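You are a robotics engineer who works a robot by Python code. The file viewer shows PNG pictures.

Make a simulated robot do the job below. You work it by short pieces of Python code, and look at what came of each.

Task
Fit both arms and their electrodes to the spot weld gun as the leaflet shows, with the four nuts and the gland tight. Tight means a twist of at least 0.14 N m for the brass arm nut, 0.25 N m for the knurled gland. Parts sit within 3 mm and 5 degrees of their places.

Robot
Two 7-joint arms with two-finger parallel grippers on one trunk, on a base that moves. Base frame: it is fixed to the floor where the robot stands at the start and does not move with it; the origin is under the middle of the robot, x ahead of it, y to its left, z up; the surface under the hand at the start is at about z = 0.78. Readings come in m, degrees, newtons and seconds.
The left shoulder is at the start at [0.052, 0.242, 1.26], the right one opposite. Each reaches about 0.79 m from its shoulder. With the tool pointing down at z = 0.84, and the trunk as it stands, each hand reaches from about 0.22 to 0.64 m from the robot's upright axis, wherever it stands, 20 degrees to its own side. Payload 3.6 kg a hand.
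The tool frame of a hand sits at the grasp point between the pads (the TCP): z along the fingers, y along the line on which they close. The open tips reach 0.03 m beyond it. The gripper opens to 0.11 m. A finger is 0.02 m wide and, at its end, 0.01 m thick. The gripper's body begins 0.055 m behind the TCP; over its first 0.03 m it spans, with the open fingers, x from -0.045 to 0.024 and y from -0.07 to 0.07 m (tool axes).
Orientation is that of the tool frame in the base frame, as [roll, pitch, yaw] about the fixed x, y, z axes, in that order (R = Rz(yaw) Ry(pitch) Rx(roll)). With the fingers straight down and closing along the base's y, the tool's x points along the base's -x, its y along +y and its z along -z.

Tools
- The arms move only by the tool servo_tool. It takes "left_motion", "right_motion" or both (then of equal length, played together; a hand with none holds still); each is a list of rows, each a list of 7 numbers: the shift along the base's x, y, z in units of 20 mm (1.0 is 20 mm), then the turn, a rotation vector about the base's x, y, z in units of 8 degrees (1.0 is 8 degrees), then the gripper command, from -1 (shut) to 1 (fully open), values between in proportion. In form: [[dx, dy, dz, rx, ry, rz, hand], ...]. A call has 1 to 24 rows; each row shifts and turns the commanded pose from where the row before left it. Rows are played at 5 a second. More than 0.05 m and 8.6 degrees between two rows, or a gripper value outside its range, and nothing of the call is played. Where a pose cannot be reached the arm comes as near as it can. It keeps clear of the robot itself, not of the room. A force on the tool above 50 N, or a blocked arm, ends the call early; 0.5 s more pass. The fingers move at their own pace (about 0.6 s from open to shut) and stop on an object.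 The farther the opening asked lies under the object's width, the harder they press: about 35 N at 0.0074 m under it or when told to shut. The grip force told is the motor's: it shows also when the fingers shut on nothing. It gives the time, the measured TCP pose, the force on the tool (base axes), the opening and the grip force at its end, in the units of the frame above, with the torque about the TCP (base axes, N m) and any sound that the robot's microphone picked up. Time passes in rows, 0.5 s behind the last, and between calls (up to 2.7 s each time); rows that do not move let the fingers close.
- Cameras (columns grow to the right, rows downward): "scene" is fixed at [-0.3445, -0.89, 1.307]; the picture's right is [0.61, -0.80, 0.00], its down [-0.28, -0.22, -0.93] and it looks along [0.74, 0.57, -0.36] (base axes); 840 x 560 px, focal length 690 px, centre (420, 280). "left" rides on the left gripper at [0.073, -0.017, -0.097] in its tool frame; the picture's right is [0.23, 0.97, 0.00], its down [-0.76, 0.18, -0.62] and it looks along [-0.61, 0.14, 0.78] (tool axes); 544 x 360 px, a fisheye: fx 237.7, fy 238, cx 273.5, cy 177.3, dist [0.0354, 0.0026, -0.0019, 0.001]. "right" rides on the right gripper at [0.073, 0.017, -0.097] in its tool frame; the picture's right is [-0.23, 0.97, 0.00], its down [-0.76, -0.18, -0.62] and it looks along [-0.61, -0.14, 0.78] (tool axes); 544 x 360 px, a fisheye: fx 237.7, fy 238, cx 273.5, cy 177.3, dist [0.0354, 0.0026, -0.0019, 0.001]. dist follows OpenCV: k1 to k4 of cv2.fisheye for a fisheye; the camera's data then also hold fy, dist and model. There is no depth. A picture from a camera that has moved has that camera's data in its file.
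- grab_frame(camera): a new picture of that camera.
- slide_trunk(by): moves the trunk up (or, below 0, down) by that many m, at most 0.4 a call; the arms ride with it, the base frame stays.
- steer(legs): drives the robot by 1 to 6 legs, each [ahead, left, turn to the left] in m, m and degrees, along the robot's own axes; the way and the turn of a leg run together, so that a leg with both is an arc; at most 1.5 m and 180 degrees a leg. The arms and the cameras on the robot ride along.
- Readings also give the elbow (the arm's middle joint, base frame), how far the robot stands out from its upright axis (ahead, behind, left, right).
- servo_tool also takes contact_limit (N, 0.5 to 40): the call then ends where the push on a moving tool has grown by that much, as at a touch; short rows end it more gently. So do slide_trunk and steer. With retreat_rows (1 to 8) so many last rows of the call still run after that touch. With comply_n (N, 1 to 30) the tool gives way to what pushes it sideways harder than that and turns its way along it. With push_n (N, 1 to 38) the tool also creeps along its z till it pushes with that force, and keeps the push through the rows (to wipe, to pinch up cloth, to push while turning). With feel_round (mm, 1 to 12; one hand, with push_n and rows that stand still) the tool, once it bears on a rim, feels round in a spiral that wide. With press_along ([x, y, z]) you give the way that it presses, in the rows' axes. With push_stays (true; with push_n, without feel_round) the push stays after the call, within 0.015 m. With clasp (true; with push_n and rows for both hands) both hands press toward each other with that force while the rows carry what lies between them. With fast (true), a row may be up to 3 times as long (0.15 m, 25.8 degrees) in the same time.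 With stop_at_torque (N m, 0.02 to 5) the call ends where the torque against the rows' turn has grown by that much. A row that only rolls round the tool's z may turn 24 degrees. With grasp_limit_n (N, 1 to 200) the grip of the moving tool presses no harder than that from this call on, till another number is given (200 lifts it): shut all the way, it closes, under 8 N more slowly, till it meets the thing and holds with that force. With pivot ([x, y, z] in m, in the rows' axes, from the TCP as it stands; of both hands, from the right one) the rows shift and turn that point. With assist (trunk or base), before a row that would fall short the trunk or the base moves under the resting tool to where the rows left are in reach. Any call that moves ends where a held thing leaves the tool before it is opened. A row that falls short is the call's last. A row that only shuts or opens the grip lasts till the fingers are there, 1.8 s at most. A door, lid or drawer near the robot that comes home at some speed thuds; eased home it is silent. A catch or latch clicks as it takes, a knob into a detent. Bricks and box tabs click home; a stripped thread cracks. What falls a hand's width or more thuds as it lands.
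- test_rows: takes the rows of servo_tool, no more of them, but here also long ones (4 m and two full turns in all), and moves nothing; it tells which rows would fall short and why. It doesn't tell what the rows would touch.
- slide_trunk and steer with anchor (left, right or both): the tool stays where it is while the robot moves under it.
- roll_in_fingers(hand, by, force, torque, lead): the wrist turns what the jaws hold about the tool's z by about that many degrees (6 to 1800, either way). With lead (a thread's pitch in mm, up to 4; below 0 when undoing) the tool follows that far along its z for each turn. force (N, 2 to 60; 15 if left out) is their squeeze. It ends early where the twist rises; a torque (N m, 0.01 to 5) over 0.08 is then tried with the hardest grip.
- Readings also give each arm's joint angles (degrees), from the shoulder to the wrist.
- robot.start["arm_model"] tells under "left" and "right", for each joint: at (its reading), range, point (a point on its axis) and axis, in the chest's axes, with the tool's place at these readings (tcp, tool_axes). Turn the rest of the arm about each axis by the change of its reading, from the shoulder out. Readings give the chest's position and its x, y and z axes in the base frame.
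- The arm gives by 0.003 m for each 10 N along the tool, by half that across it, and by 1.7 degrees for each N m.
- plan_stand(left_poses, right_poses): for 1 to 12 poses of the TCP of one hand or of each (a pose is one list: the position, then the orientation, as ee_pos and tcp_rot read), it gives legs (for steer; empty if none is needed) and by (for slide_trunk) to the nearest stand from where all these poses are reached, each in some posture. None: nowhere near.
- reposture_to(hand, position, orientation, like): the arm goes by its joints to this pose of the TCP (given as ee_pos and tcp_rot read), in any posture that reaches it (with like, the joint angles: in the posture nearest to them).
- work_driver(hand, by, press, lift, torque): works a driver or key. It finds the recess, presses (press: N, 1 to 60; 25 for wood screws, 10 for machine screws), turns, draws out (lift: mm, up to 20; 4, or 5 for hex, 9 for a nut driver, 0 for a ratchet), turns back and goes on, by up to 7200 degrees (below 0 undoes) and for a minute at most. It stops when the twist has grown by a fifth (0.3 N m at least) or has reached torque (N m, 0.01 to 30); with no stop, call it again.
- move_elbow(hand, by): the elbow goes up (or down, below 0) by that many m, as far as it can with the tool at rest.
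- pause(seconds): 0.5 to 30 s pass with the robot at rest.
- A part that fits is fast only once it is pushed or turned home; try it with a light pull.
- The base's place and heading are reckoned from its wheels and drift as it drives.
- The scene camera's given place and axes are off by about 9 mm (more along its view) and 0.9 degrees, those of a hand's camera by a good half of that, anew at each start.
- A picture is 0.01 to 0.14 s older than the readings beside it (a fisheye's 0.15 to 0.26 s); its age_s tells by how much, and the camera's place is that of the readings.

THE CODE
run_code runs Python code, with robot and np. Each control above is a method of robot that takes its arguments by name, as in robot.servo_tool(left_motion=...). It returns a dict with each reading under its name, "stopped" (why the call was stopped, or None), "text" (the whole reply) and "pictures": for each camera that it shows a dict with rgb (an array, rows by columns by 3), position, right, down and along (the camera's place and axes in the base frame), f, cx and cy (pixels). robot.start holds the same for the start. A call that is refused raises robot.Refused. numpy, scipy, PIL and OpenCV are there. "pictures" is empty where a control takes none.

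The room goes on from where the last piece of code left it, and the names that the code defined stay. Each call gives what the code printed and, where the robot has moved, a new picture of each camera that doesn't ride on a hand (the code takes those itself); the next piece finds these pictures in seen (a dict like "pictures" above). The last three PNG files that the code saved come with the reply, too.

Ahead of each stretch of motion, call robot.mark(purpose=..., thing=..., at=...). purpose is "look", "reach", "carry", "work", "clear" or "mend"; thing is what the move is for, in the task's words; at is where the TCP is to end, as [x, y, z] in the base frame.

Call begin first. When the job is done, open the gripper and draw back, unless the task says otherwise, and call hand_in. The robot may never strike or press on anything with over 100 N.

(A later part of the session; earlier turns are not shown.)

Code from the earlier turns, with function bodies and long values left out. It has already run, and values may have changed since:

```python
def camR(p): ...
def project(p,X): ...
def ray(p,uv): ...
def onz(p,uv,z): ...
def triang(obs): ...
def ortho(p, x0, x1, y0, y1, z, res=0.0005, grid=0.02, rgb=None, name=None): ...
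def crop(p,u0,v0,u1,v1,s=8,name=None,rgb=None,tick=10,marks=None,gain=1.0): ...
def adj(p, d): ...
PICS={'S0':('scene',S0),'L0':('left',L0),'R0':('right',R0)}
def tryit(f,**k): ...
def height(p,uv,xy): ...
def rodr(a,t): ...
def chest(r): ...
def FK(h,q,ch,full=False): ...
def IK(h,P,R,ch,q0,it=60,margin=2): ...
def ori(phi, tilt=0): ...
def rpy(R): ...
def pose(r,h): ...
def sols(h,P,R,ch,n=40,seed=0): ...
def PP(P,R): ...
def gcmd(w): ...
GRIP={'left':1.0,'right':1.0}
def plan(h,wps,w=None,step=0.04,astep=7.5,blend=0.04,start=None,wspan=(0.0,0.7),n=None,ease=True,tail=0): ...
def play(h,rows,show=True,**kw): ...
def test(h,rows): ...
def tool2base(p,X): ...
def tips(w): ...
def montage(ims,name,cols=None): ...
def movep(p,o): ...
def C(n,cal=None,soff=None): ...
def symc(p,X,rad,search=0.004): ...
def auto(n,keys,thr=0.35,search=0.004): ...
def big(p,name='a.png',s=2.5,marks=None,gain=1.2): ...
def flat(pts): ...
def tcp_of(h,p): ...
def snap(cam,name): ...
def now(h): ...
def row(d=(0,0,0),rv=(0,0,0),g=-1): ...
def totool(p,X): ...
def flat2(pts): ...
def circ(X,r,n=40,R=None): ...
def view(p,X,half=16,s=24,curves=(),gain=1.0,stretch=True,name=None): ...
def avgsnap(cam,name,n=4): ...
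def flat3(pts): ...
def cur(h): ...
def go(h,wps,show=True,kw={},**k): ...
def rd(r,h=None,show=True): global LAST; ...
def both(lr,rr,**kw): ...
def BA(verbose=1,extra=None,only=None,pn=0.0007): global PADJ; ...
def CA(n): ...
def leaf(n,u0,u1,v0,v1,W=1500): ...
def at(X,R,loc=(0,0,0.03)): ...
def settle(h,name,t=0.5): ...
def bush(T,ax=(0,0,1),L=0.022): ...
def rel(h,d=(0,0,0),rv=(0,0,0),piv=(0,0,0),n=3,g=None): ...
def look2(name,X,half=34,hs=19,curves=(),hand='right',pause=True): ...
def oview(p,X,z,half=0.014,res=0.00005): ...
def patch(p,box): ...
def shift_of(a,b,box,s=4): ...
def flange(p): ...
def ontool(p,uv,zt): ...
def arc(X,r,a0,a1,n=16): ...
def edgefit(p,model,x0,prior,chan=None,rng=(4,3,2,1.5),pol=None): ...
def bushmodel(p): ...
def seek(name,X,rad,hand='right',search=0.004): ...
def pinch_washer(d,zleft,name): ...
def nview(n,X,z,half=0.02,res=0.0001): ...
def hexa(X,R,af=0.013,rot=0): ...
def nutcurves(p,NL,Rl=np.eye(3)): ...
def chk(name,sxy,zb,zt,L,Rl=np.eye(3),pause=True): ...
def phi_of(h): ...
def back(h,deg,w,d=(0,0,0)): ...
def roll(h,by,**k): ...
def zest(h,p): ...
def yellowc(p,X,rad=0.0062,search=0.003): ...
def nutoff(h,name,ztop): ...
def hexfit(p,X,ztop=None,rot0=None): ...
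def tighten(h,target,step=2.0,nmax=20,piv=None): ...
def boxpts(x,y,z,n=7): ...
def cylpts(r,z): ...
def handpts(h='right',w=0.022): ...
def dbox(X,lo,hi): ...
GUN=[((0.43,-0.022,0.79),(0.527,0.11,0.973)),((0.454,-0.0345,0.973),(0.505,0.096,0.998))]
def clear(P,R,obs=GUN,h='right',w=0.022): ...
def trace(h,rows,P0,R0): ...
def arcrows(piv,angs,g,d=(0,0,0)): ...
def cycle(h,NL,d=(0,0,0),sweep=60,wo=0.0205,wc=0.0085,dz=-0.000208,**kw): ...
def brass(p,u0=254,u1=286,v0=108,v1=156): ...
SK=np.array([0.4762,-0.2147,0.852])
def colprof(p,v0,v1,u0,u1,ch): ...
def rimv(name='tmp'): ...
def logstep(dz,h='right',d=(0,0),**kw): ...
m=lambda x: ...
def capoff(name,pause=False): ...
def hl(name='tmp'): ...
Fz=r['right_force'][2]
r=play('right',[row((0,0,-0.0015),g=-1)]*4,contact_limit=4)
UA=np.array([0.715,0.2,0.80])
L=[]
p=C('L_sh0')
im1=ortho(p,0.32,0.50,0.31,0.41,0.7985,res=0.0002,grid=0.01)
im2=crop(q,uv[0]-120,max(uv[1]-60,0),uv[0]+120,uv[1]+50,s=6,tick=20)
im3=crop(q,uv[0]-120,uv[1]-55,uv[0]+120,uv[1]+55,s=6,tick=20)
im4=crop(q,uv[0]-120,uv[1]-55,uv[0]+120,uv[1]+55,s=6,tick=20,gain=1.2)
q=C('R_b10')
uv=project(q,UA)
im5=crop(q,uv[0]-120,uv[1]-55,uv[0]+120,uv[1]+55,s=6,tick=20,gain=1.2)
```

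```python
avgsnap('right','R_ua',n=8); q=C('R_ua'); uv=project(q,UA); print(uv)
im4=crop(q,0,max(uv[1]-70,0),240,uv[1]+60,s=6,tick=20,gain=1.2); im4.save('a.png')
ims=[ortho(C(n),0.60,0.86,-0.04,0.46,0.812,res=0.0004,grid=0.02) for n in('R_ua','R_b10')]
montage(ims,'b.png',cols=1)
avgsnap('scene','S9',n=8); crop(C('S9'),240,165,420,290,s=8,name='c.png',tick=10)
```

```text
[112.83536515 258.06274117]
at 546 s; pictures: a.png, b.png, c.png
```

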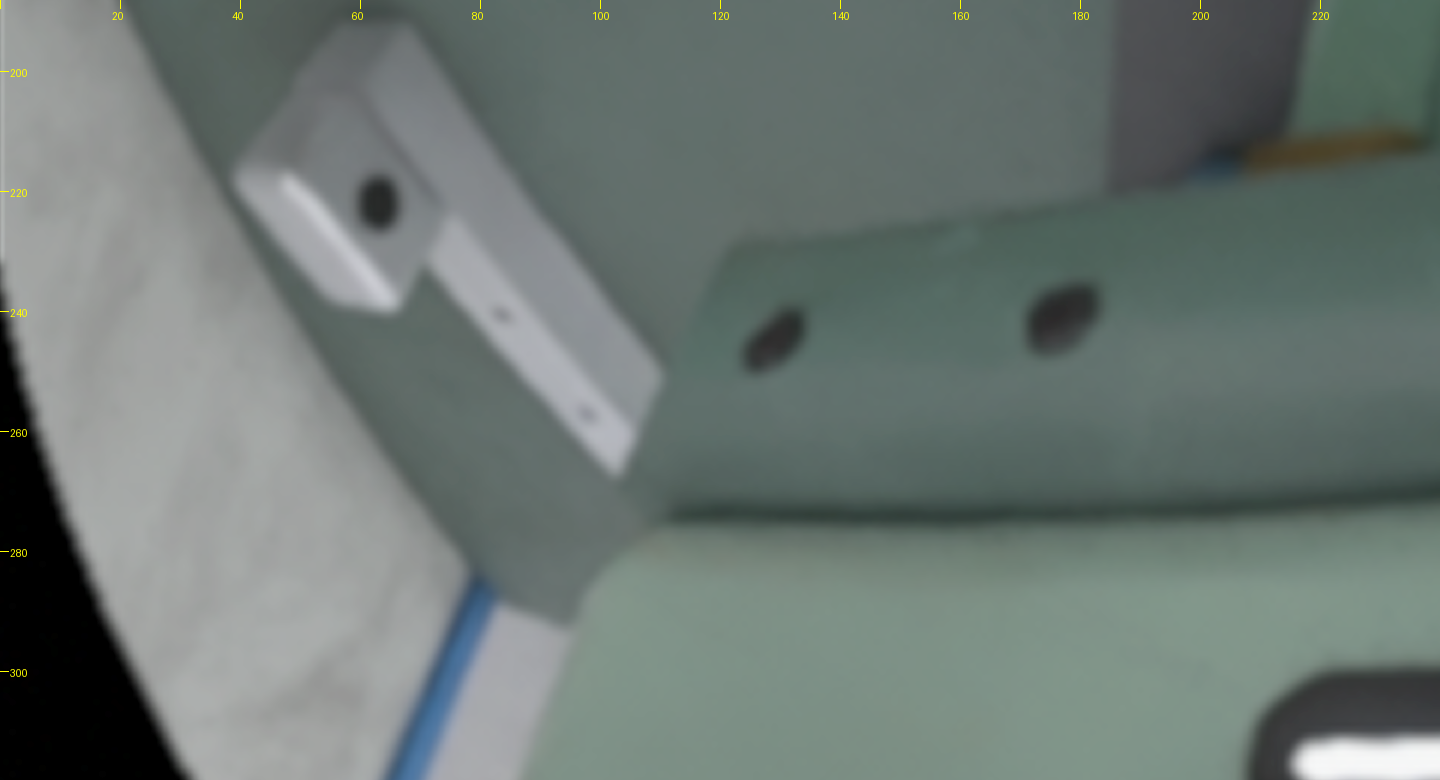

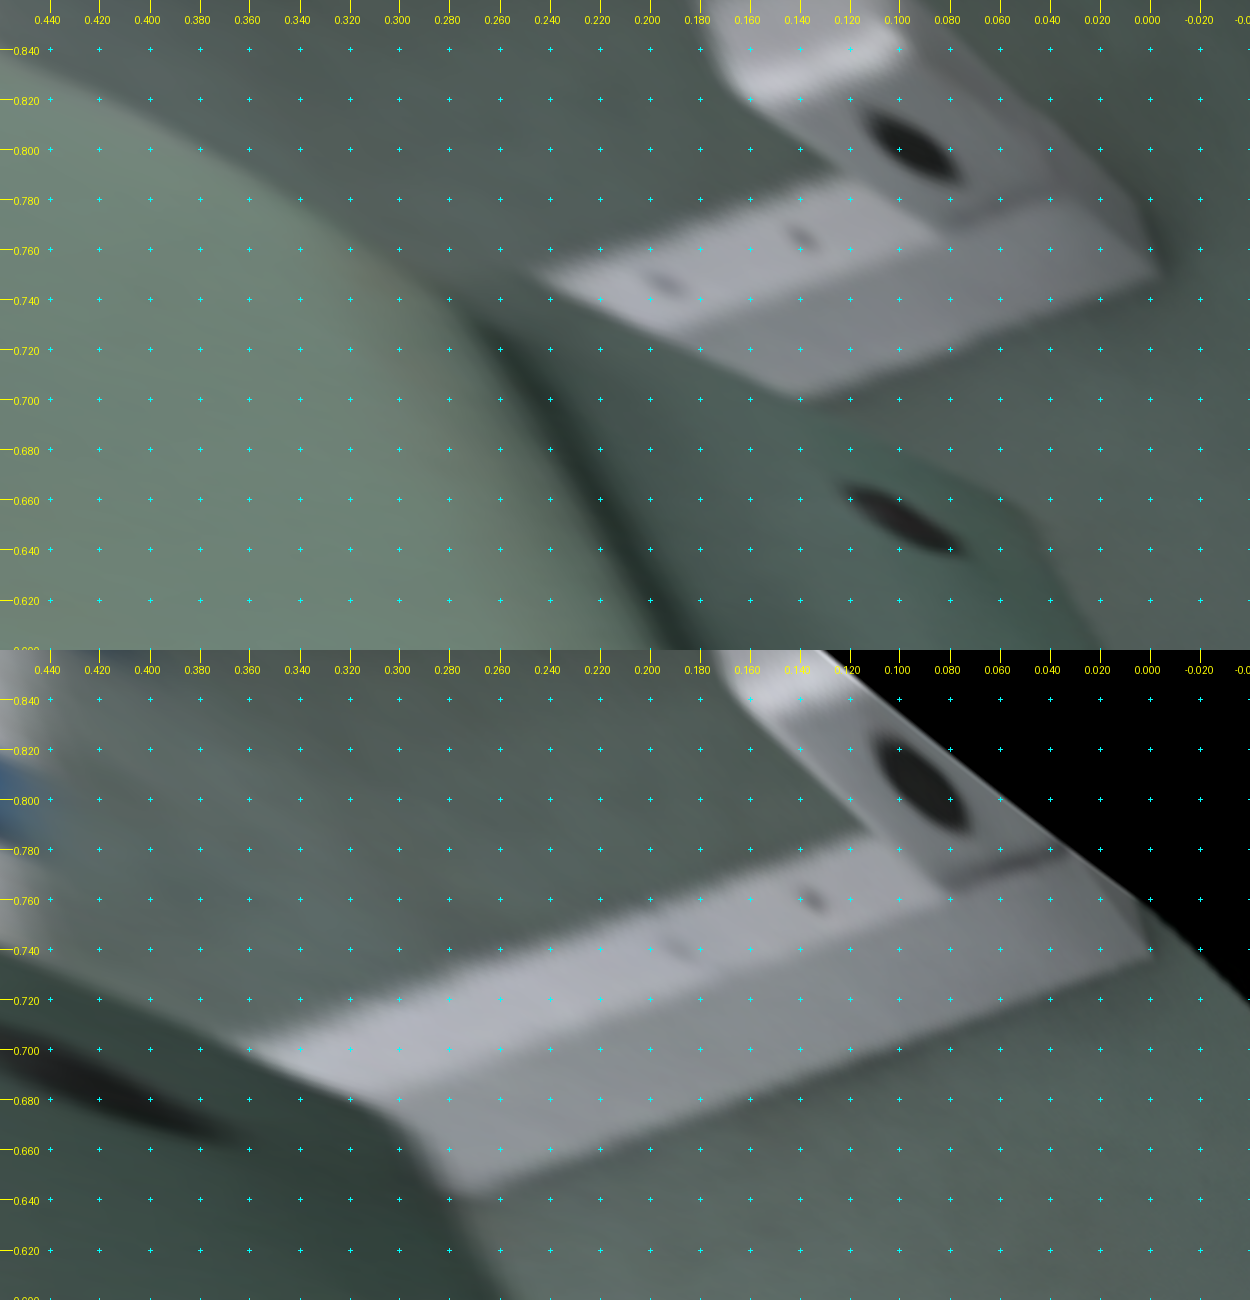

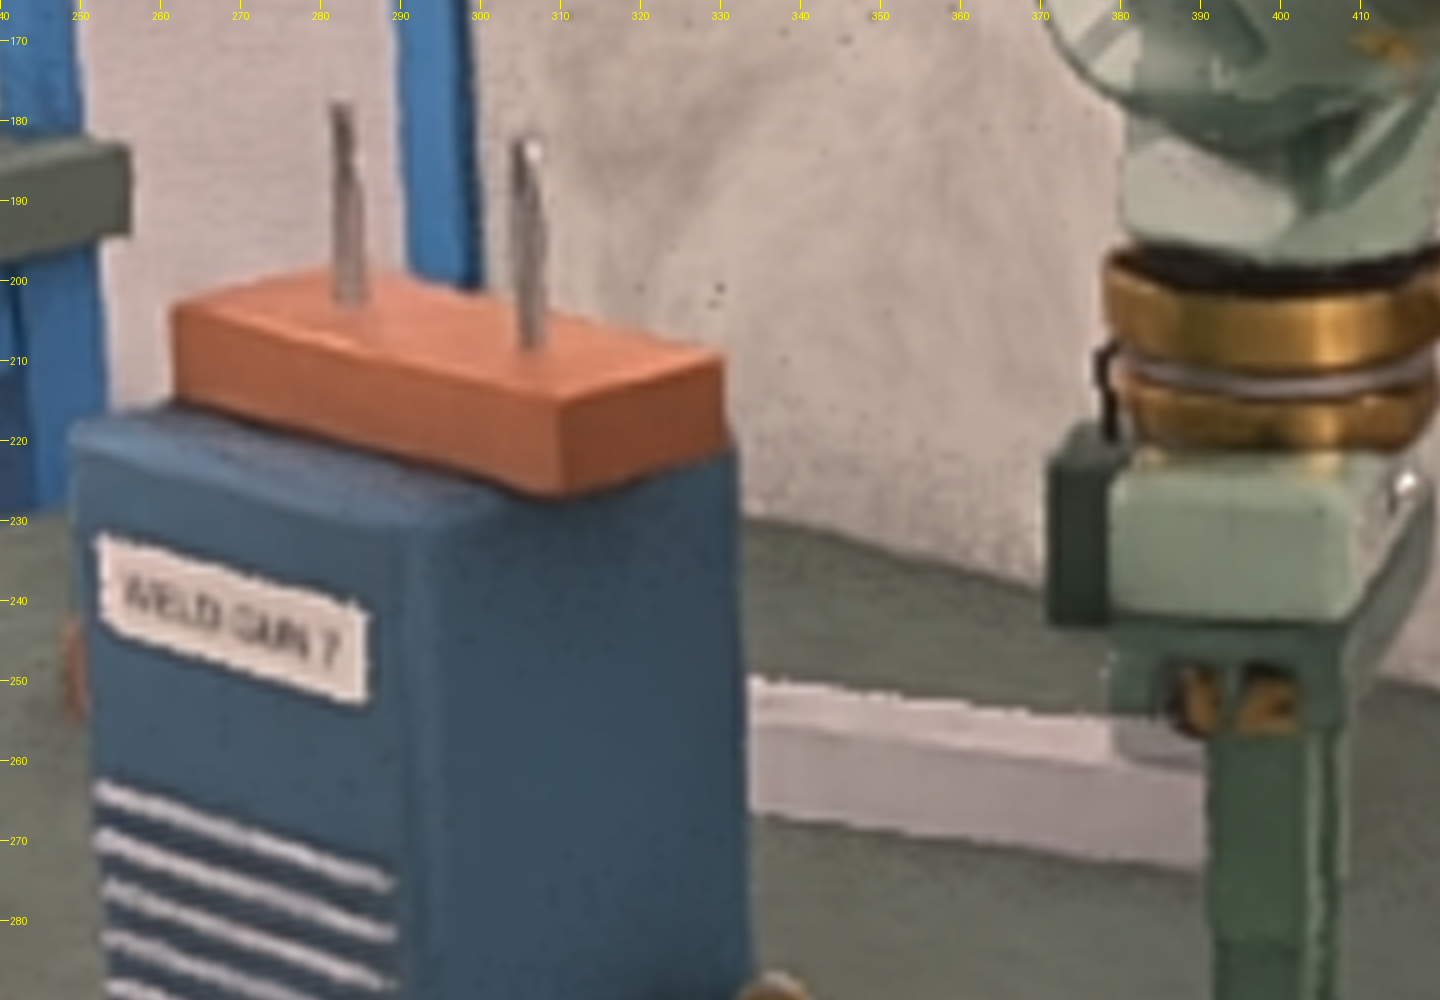

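```python
p=C('L_sh0')
hs=[symc(p,np.array([x,0.363,0.7985]),0.008,0.003)[2] for x in(0.379,0.4385)]; print(np.round(hs,4))
SHM=(hs[0]+hs[1])/2; aS=np.degrees(np.arctan2(*(hs[1]-hs[0])[1::-1])); print(SHM,aS)
P0,R0=cur('right'); PL0,RL0=cur('left')
Rsh=ori(360+aS); Psh=np.r_[SHM[:2],0.845]
Ppark=np.array([0.32,-0.42,1.01]); Rpark=ori(320)
GRIP['right']=gcmd(0.03)
rr=[row(g=gcmd(0.03))]*2+plan('right',[(P0+[0,0,0.06],R0),(Ppark,Rpark)],start=(P0,R0),blend=0.03,n=10)
lr=plan('left',[(Psh+[0,0,0.04],Rsh),(Psh,Rsh)],start=(PL0,RL0),w=0.062,blend=0.02,n=12)
robot.mark(purpose='clear',thing='first electrode cap',at=Ppark.tolist())
robot.mark(purpose='reach',thing='yellow shim',at=[SHM[0],SHM[1],0.823])
print(robot.test_rows(left_motion=lr,right_motion=rr)['text'])
r=both(lr,rr)
p=settle('left','L_sh1'); big(p,'a.png',marks=project(p,np.array(hs)))
hs2=[symc(p,h_,0.008,0.003)[2] for h_ in hs]; print(np.round(hs2,4),p['tcp'][0],rpy(p['tcp'][1]))
avgsnap('scene','S8'); view(C('S8'),SK+[0,0,0.03],half=26,s=20,name='b.png')
```

```text
[[0.379  0.3635 0.7985]
 [0.4384 0.3631 0.7985]]
[0.40868878 0.363311   0.7985    ] -0.4393357287216074
every row is in reach
t=549.2 left P [0.4081 0.3649 0.845 ] rpy [-179.9, 0.3, -0.7] F [0.1, -1.0, 0.2] T [0.0, -0.01, -0.01] w 0.062 gf 0.1 q [79, 68, -113, 86, -111, 62, 4] el [0.19 0.42 1.21]
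t=549.2 right P [ 0.3207 -0.4194  1.0093] rpy [179.9, 0.3, -39.6] F [0.5, 0.8, -1.1] T [-0.02, 0.0, 0.03] w 0.0303 gf 0.1 q [103, 77, -113, 134, 109, -93, -55] el [ 0.15 -0.64  1.26]
  | left joints allow a turn about the tool's z of: [180.0, -170.0]
  | right joints allow a turn about the tool's z of: [230.0, -120.0]
[[0.3796 0.3637 0.7985]
 [0.4391 0.3632 0.7985]] [0.40819706 0.36189603 0.84527764] [-179.96478288    0.30242414   -0.64825817]
at 550 s; pictures: scene, a.png, b.png
```

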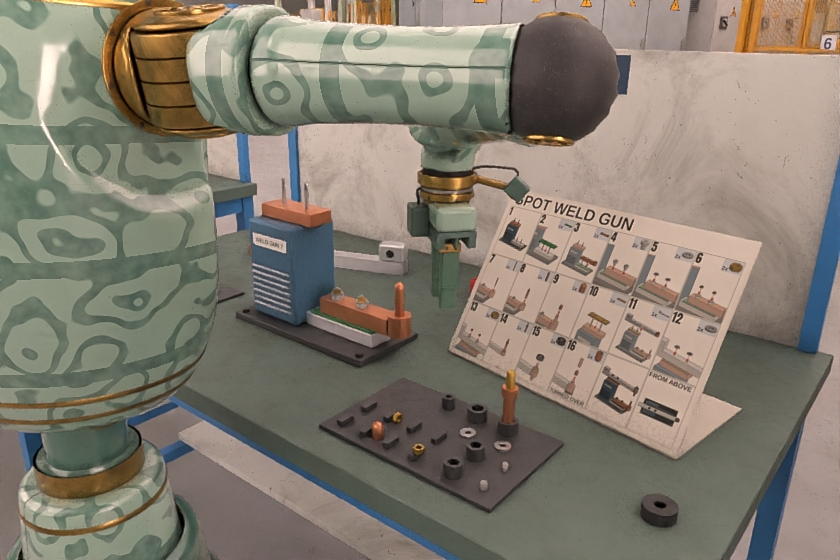

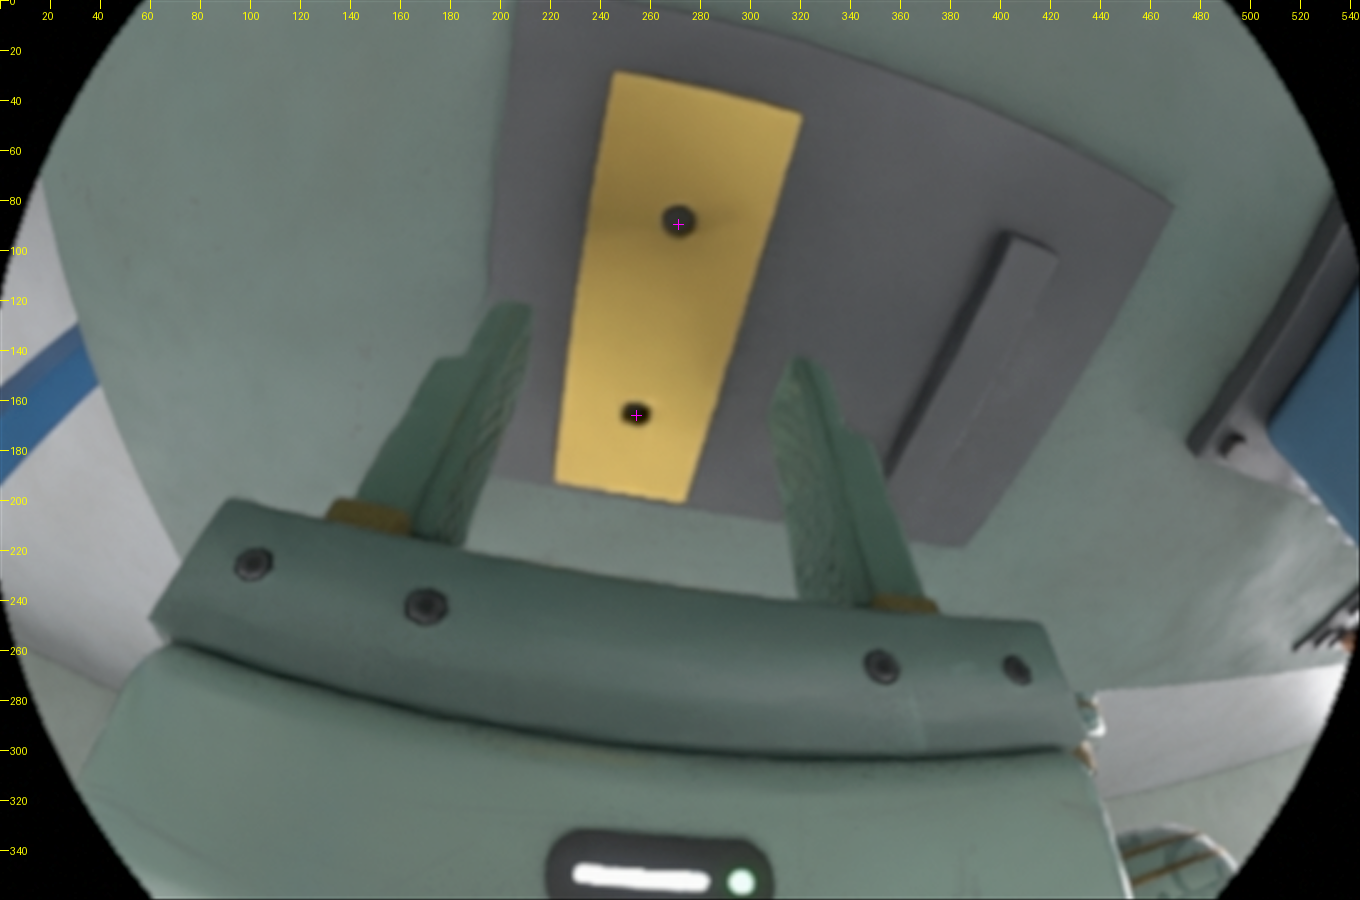

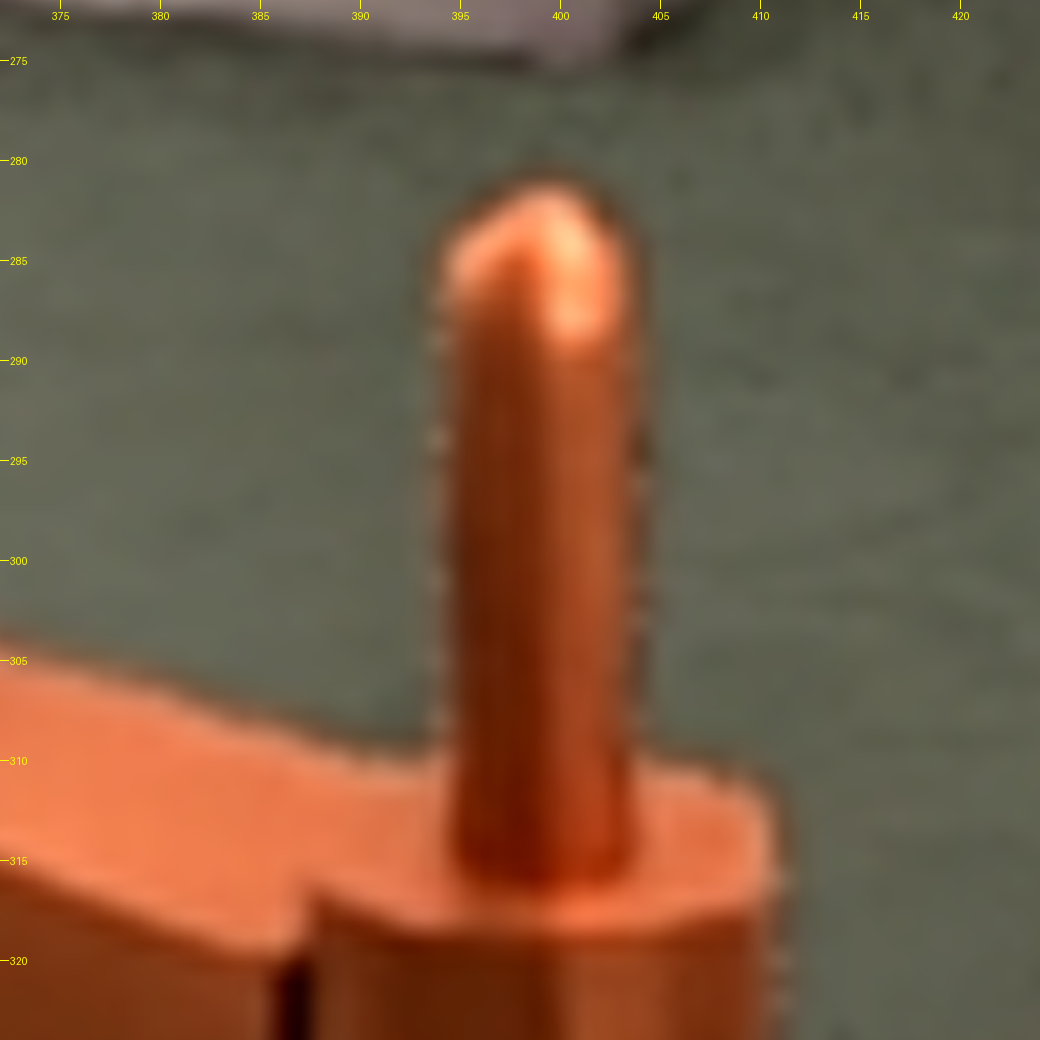

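```python
P0,R0=cur('left')
d=(hs2[0]+hs2[1])/2-p['tcp'][0]
Pg=P0+[d[0],d[1],0]; Pg[2]=0.8225
rows=plan('left',[(Pg,Rsh)],start=(P0,R0),step=0.01,w=0.054)
r=play('left',rows+[row(g=gcmd(0.054))]+[row(g=-1)]*4,grasp_limit_n=20)
avgsnap('left','L_sh2'); p=C('L_sh2'); big(p,'a.png')
def holes_in_tool(p,guess,zt):
    out=[]
    for g_ in guess:
        uv,f,Y=symc(p,tool2base(p,[g_[0],g_[1],zt]),0.0075,0.003); out.append((uv,ontool(p,uv,zt)))
    return out
for zt in (0.023,0.024,0.025,0.026):
    o=holes_in_tool(p,[(0.03,0),(-0.03,0)],zt); print(zt,[a[0].round(1) for a in o],[a[1].round(4) for a in o],np.linalg.norm(o[0][1]-o[1][1]).round(4))
print(p['tcp'][0])
```

```text
t=553.3 left P [0.4107 0.3663 0.8224] rpy [180.0, -0.2, -0.1] F [0.9, -0.5, -0.7] T [-0.01, 0.0, 0.02] w 0.0438 gf 17.1 q [76, 66, -112, 82, -109, 58, 4] el [0.2  0.41 1.2 ]
  | left joints allow a turn about the tool's z of: [180.0, -170.0]
0.023 [array([273.3, 105.3]), array([253.1, 188.1])] [array([ 0.0296, -0.0001,  0.023 ]), array([-0.0295, -0.0005,  0.023 ])] 0.0591
0.024 [array([273.3, 105.3]), array([253.1, 188.1])] [array([ 0.0292, -0.0001,  0.024 ]), array([-0.0304, -0.0004,  0.024 ])] 0.0596
0.025 [array([273.3, 105.3]), array([253.1, 188.1])] [array([0.0288, 0.    , 0.025 ]), array([-0.0312, -0.0003,  0.025 ])] 0.0601
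0.026 [array([273.3, 105.3]), array([253.1, 188.1])] [array([0.0284, 0.0001, 0.026 ]), array([-0.0321, -0.0002,  0.026 ])] 0.0606
[0.40790367 0.36394539 0.82354958]
at 553 s; pictures: scene, a.png
```

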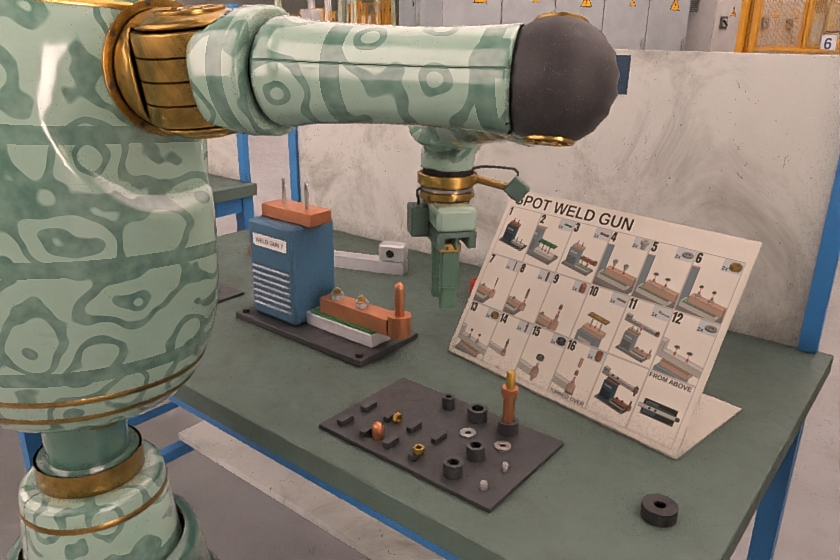

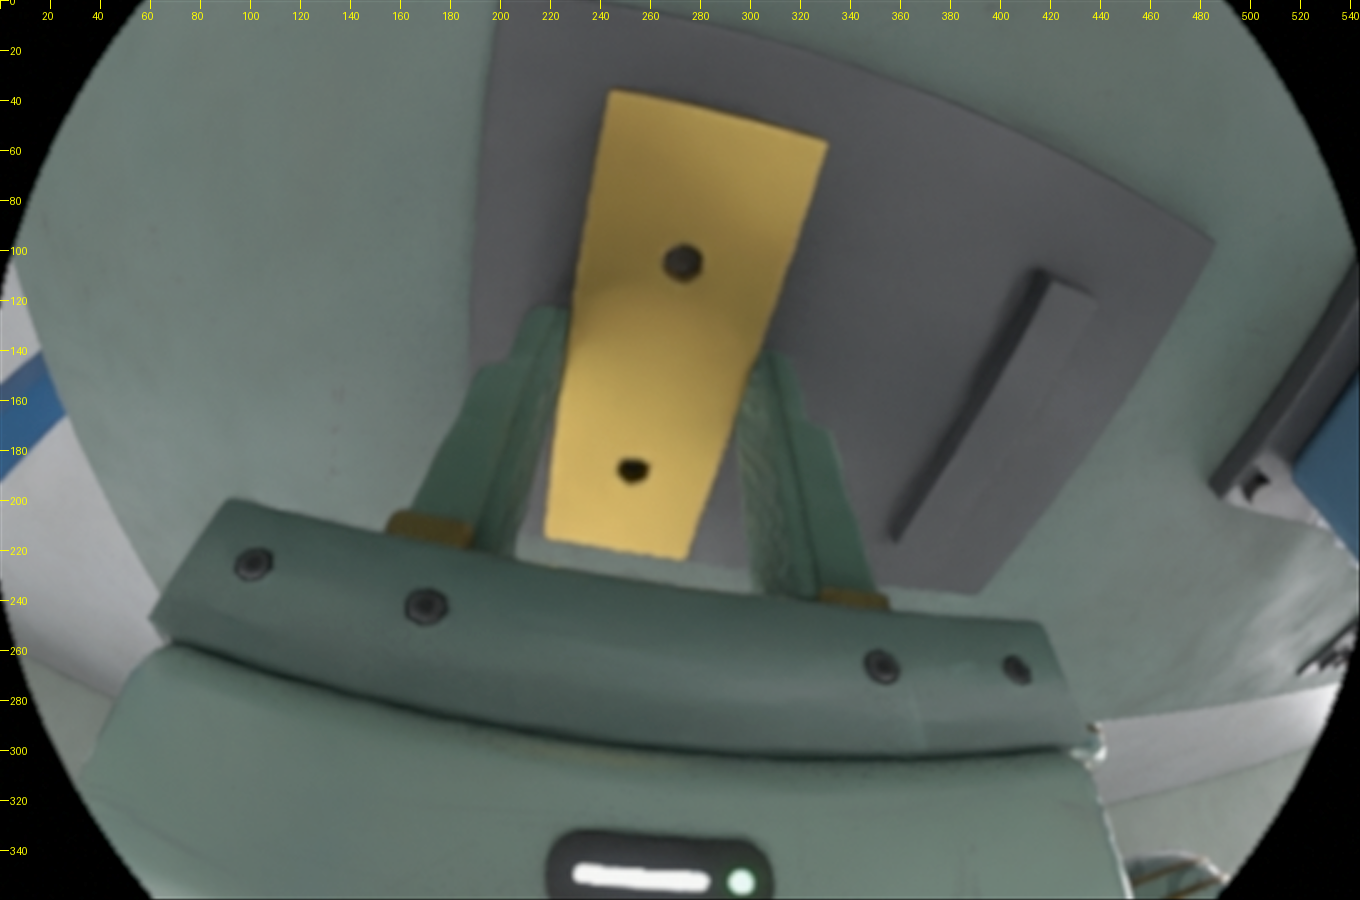

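```python
U1=np.array([0.4791,0.0597,1.044]); U2=np.array([0.4787,-0.0002,1.044])
HL=np.array([[0.0288,0.0,0.025],[-0.0312,-0.0003,0.025]])
P0,R0=cur('left')
Rp=ori(269.6+0.3)
print('holes',(HL@Rp.T).round(4))
Pp=at((U1+U2)/2+[0,0,0.0075],Rp,HL.mean(0))
wps=[(P0+[0,0,0.07],R0),(np.array([0.43,0.27,1.08]),ori(325)),(Pp+[0,0.02,0.035],Rp),(Pp,Rp)]
rows=plan('left',wps,start=(P0,R0),blend=0.05,step=0.035)
tr=trace('left',rows,P0,R0)
G2=GUN+[((0.474,-0.005,0.99),(0.484,0.065,1.044))]
sh=boxpts((-0.064,0.064),(-0.023,0.023),(0.025,0.03),5)
print(len(rows),[round(float(min(dbox(P+sh@R.T,*b).min() for b in G2)),3) for P,R in tr]); test('left',rows)
robot.mark(purpose='carry',thing='yellow shim',at=(Pp-[0,0,0.05]).tolist())
r=play('left',rows)
p=settle('left','L_sh3'); big(p,'b.png'); avgsnap('scene','S8'); S=C('S8')
H=tool2base(p,HL); print(H.round(4),p['tcp'][0])
cs=[circ(H[0],0.0045),circ(H[1],0.0045),circ(U2,0.003),circ(U1,0.003)]
montage([view(p,H[0],half=16,s=20,curves=cs),view(p,H[1],half=16,s=20,curves=cs),view(S,(U1+U2)/2,half=32,s=10,curves=cs)],'a.png')
```

```text
holes [[-0.0001 -0.0288 -0.025 ]
 [ 0.0004  0.0312 -0.025 ]]
19 [0.232, 0.232, 0.232, 0.227, 0.21, 0.189, 0.168, 0.148, 0.134, 0.121, 0.103, 0.082, 0.059, 0.035, 0.026, 0.03, 0.033, 0.03, 0.013, 0.002]
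TEST 19 every row is in reach
t=557.6 left P [0.4789 0.0281 1.0772] rpy [-179.6, -0.3, -90.2] F [0.3, -0.6, -3.7] T [-0.01, 0.01, 0.01] w 0.0438 gf 17.3 q [107, 31, -105, 98, -110, 96, -54] el [0.33 0.28 1.31]
  | left joints allow a turn about the tool's z of: [120.0, -250.0]
[[ 0.4769 -0.0022  1.0512]
 [ 0.4773  0.0578  1.0508]] [0.47683103 0.02670026 1.07599887]
at 558 s; pictures: scene, b.png, a.png
```

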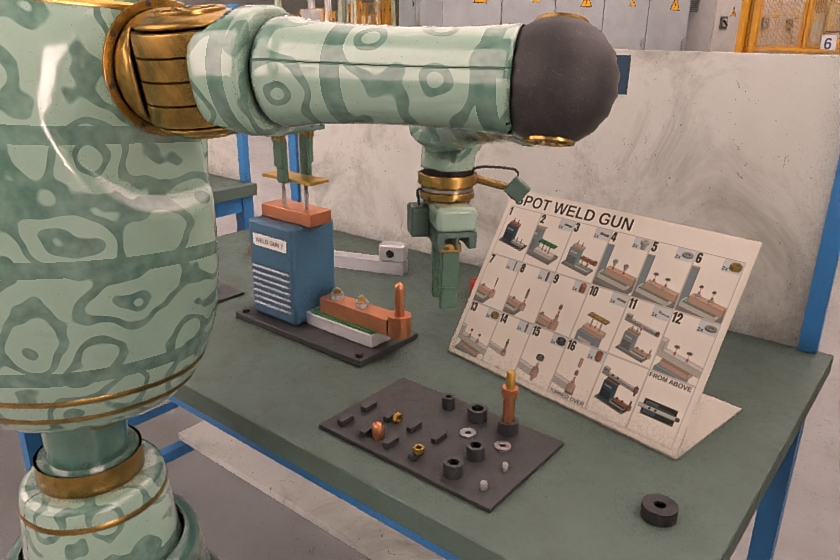

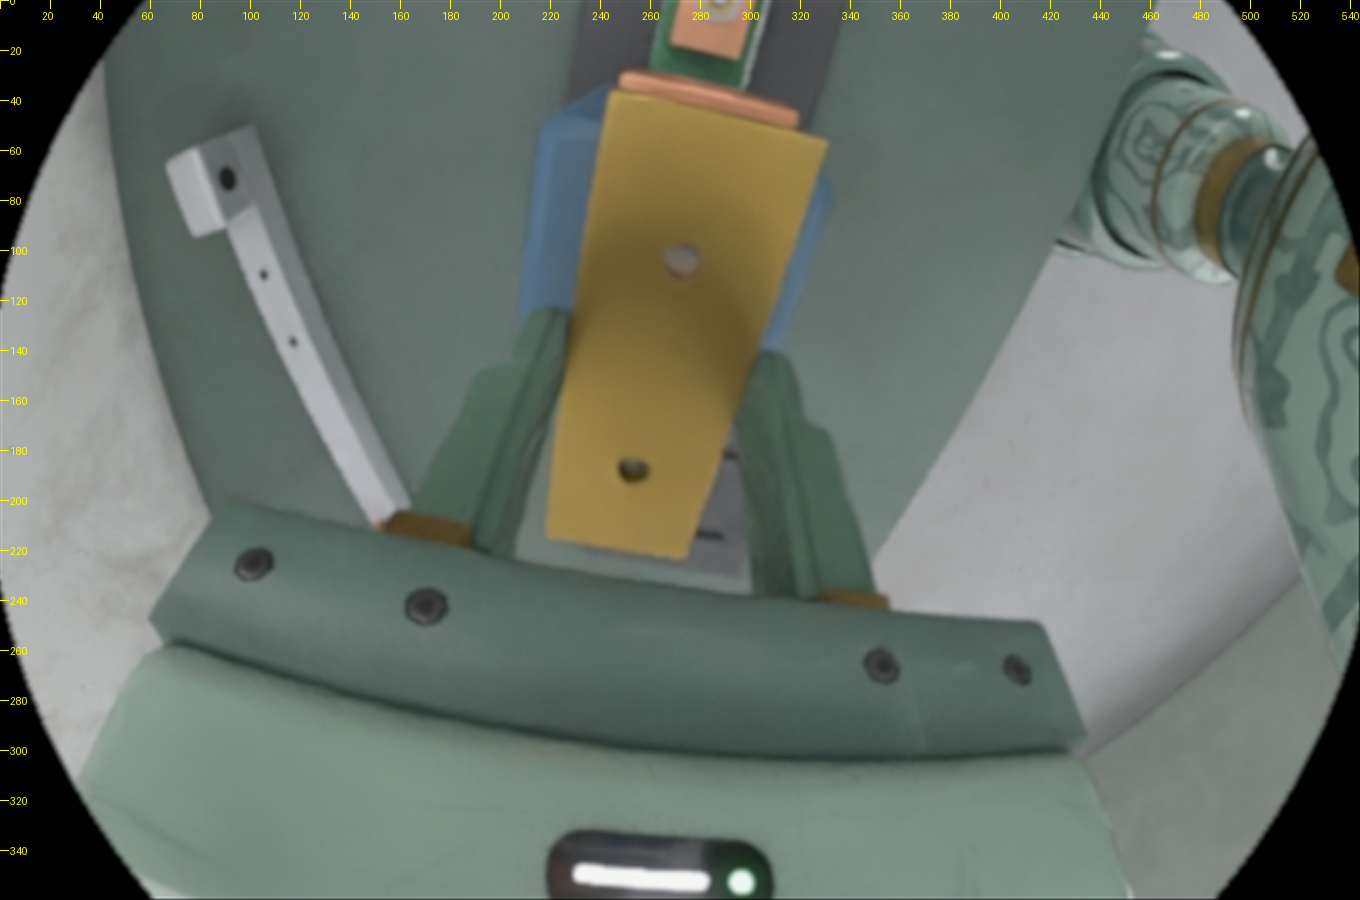

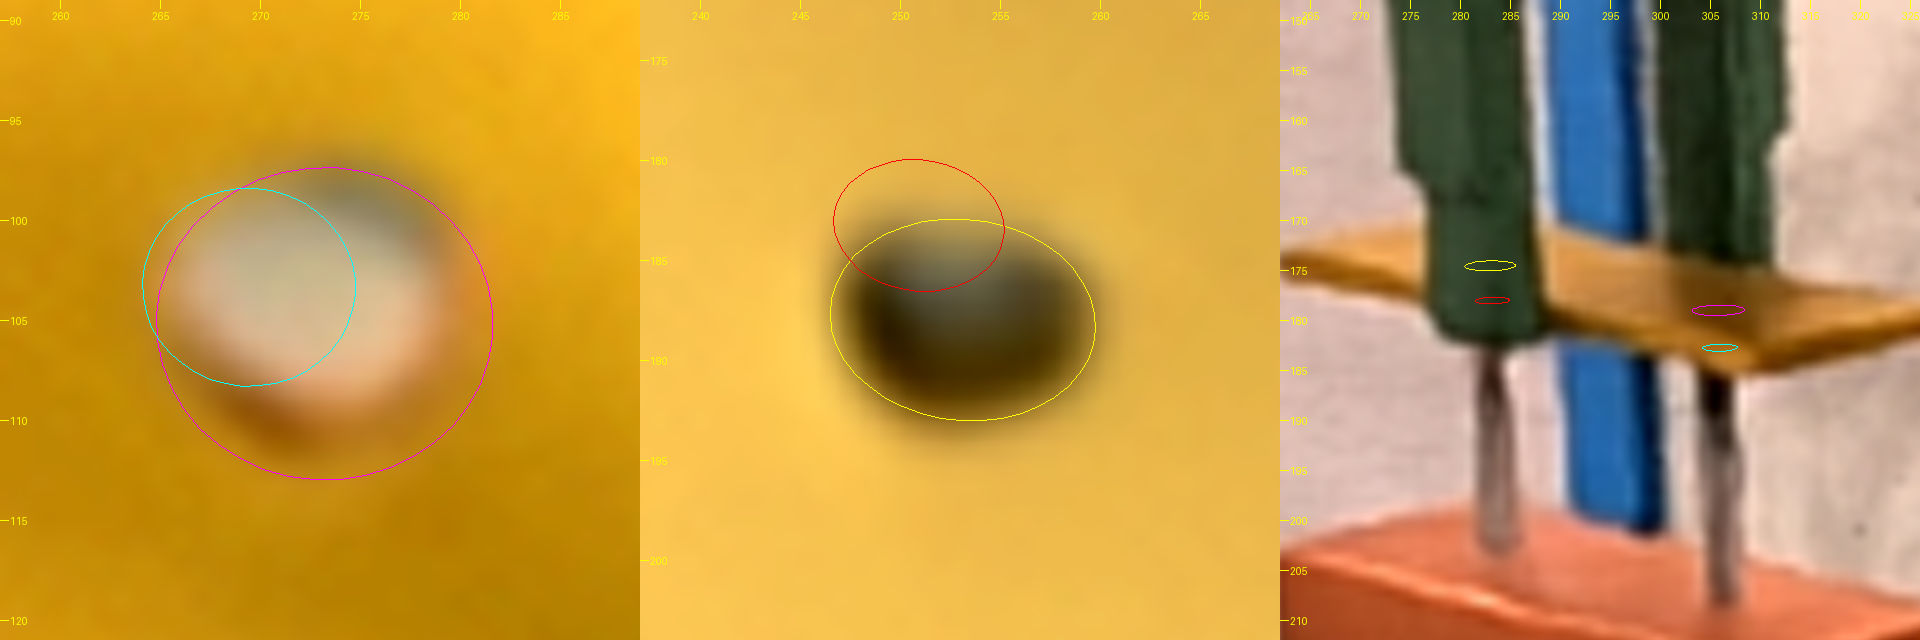

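```python
g=-1
r=play('left',[row((0.0004,0.0012,-0.0005)),row((0.0002,0.0005,-0.002))]+[row((0,0,-0.0015))]*7,contact_limit=3)
def shimlook(name):
    avgsnap('left',name); p=C(name); avgsnap('scene','S8'); S=C('S8')
    H=tool2base(p,HL); print(H.round(4),p['tcp'][0])
    cs=[circ(H[0],0.0045),circ(H[1],0.0045),circ(U2,0.003),circ(U1,0.003)]
    montage([view(p,H[0],half=16,s=20,curves=cs),view(p,H[1],half=16,s=20,curves=cs),view(S,H.mean(0),half=32,s=10,curves=cs)],'a.png'); return p
p=shimlook('L_sh4')
```

```text
t=559.3 left P [0.4804 0.0305 1.0752] rpy [-179.6, -0.3, -90.2] F [-0.5, -0.7, -0.7] T [0.02, 0.03, 0.04] w 0.0438 gf 17.6 q [107, 31, -105, 97, -110, 95, -54] el [0.33 0.28 1.31]
  | left joints allow a turn about the tool's z of: [120.0, -250.0]
  | stopped in row 4 (left hand): the force on the tool changed by as much as was asked; the commanded pose now lies on the row's line, as far along as the tool got
[[ 0.4784 -0.0004  1.0491]
 [ 0.4788  0.0596  1.0488]] [0.47828218 0.02853068 1.07394686]
at 559 s; pictures: scene, a.png
```

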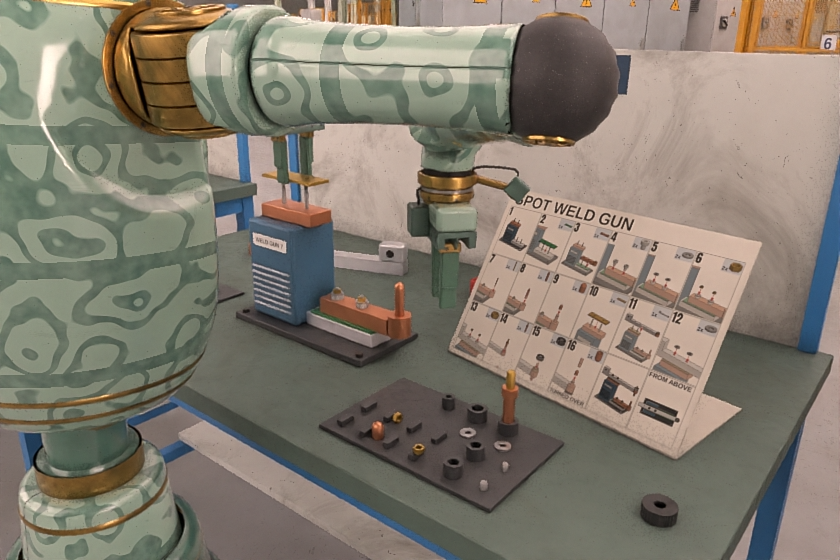

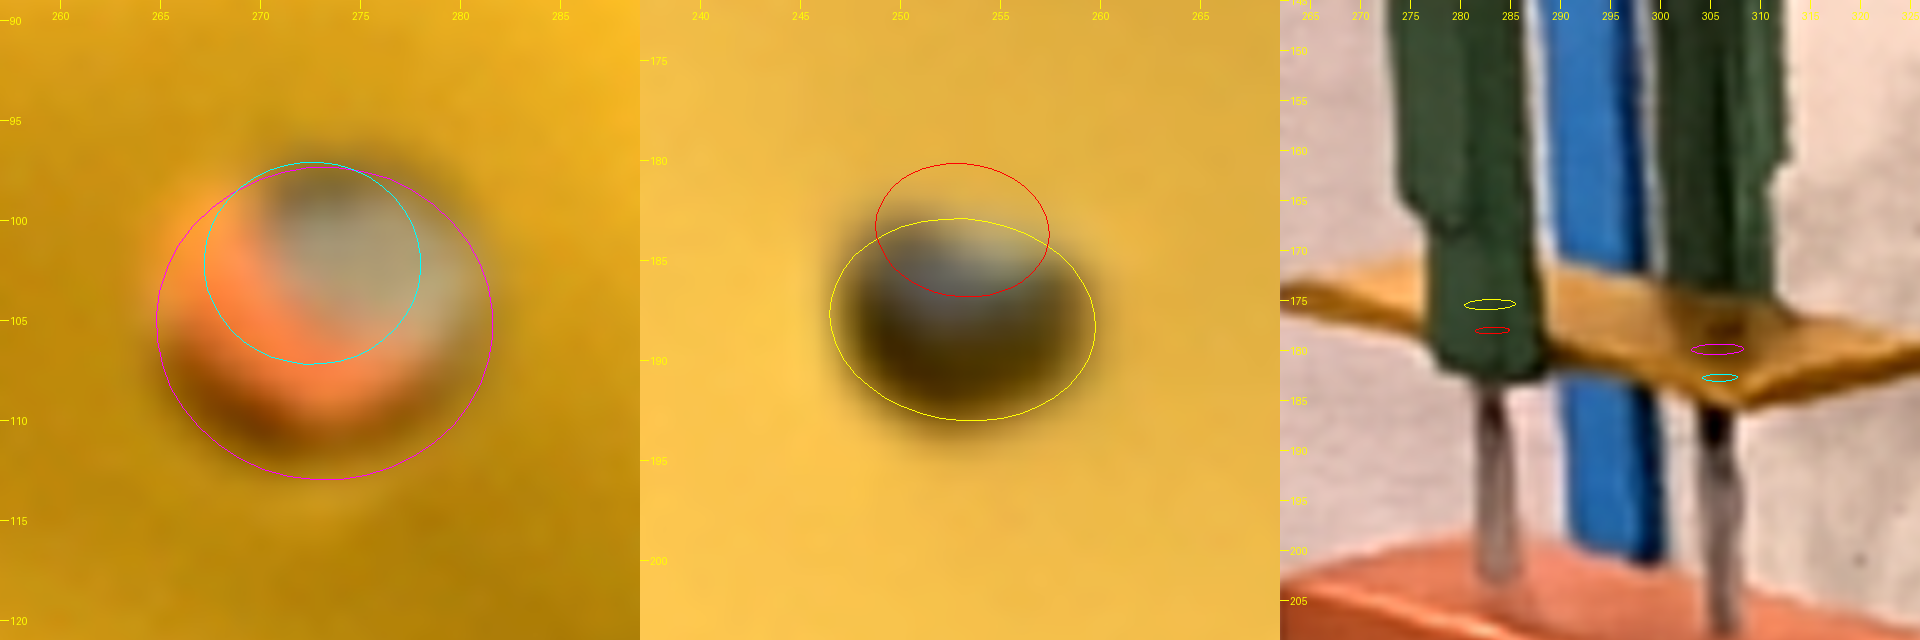

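```python
r=play('left',[row((-0.0006,-0.0007,0.001)),row((-0.0005,-0.0005,0)),row()],show=True)
p=shimlook('L_sh5')
```

```text
t=559.9 left P [0.4799 0.0301 1.076 ] rpy [-179.6, -0.3, -90.2] F [-1.2, -0.4, -2.0] T [0.02, 0.0, 0.02] w 0.0438 gf 17.3 q [107, 31, -105, 98, -110, 96, -54] el [0.33 0.28 1.31]
  | left joints allow a turn about the tool's z of: [120.0, -250.0]
[[ 0.4793 -0.0005  1.0514]
 [ 0.4797  0.0595  1.051 ]] [0.47919642 0.0284582  1.07619047]
at 560 s; pictures: scene, a.png
```

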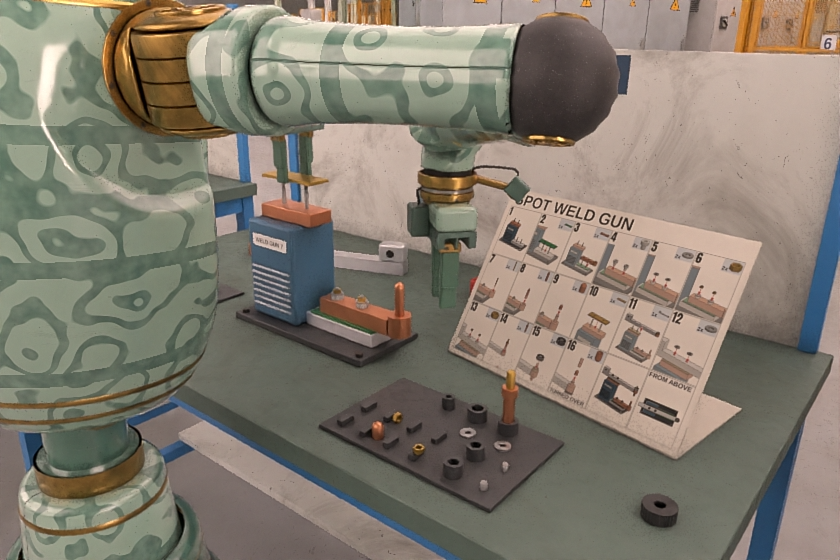

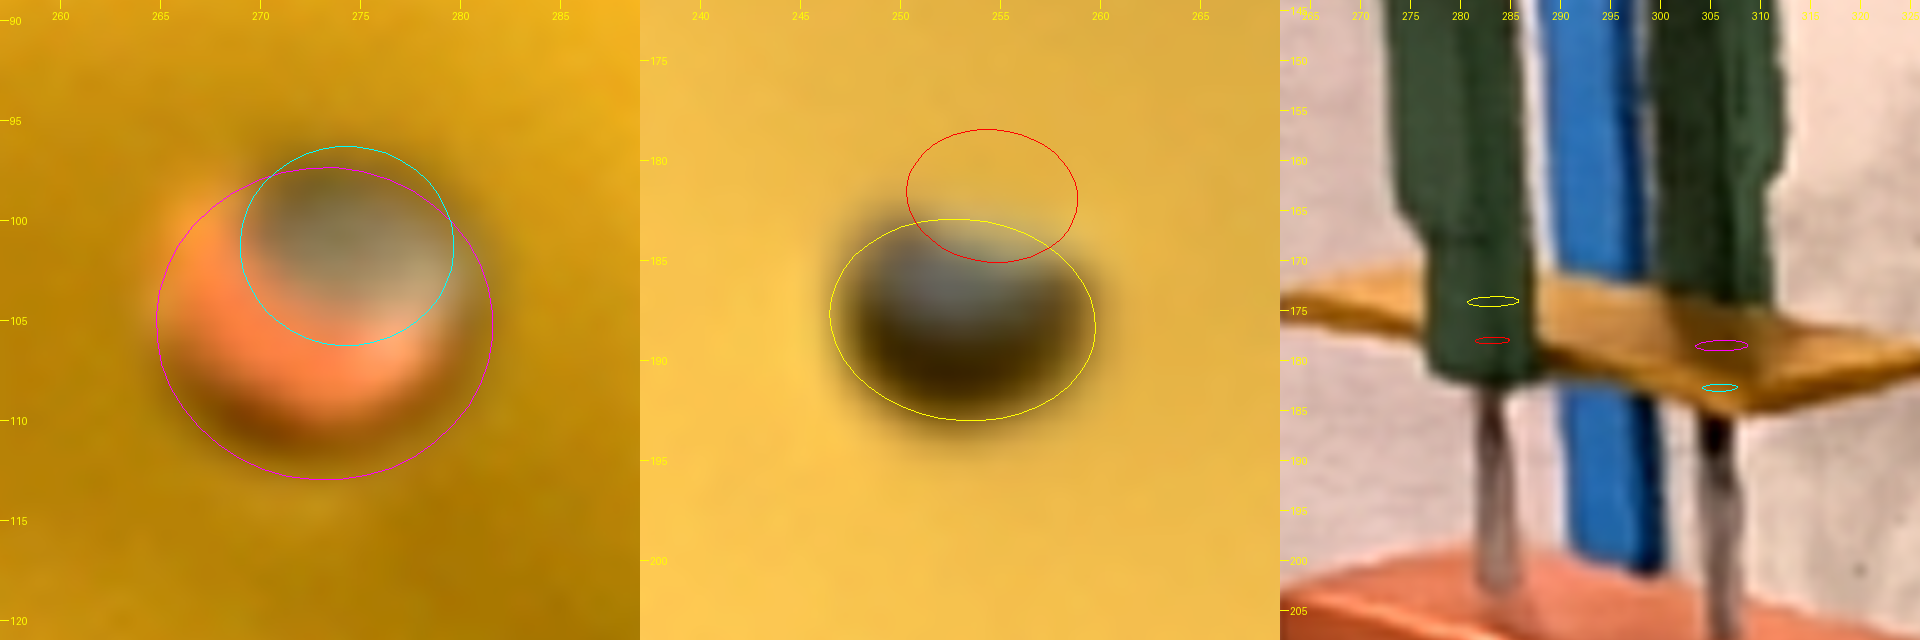

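```python
r=play('left',[row((-0.0008,-0.0013,0)),row((0,0,-0.0015))]+[row((0,0,-0.0015))]*6,contact_limit=5)
p=shimlook('L_sh6')
```

```text
t=561.9 left P [0.4781 0.0293 1.0667] rpy [-179.6, 0.0, -90.2] F [1.6, 0.8, -3.5] T [0.02, -0.04, -0.06] w 0.0438 gf 17.5 q [106, 31, -105, 98, -111, 94, -53] el [0.33 0.27 1.3 ]
  | left joints allow a turn about the tool's z of: [120.0, -250.0]
[[ 0.4756 -0.0004  1.0409]
 [ 0.476   0.0596  1.0408]] [0.47552302 0.02845975 1.0658859 ]
at 562 s; pictures: scene, a.png
```

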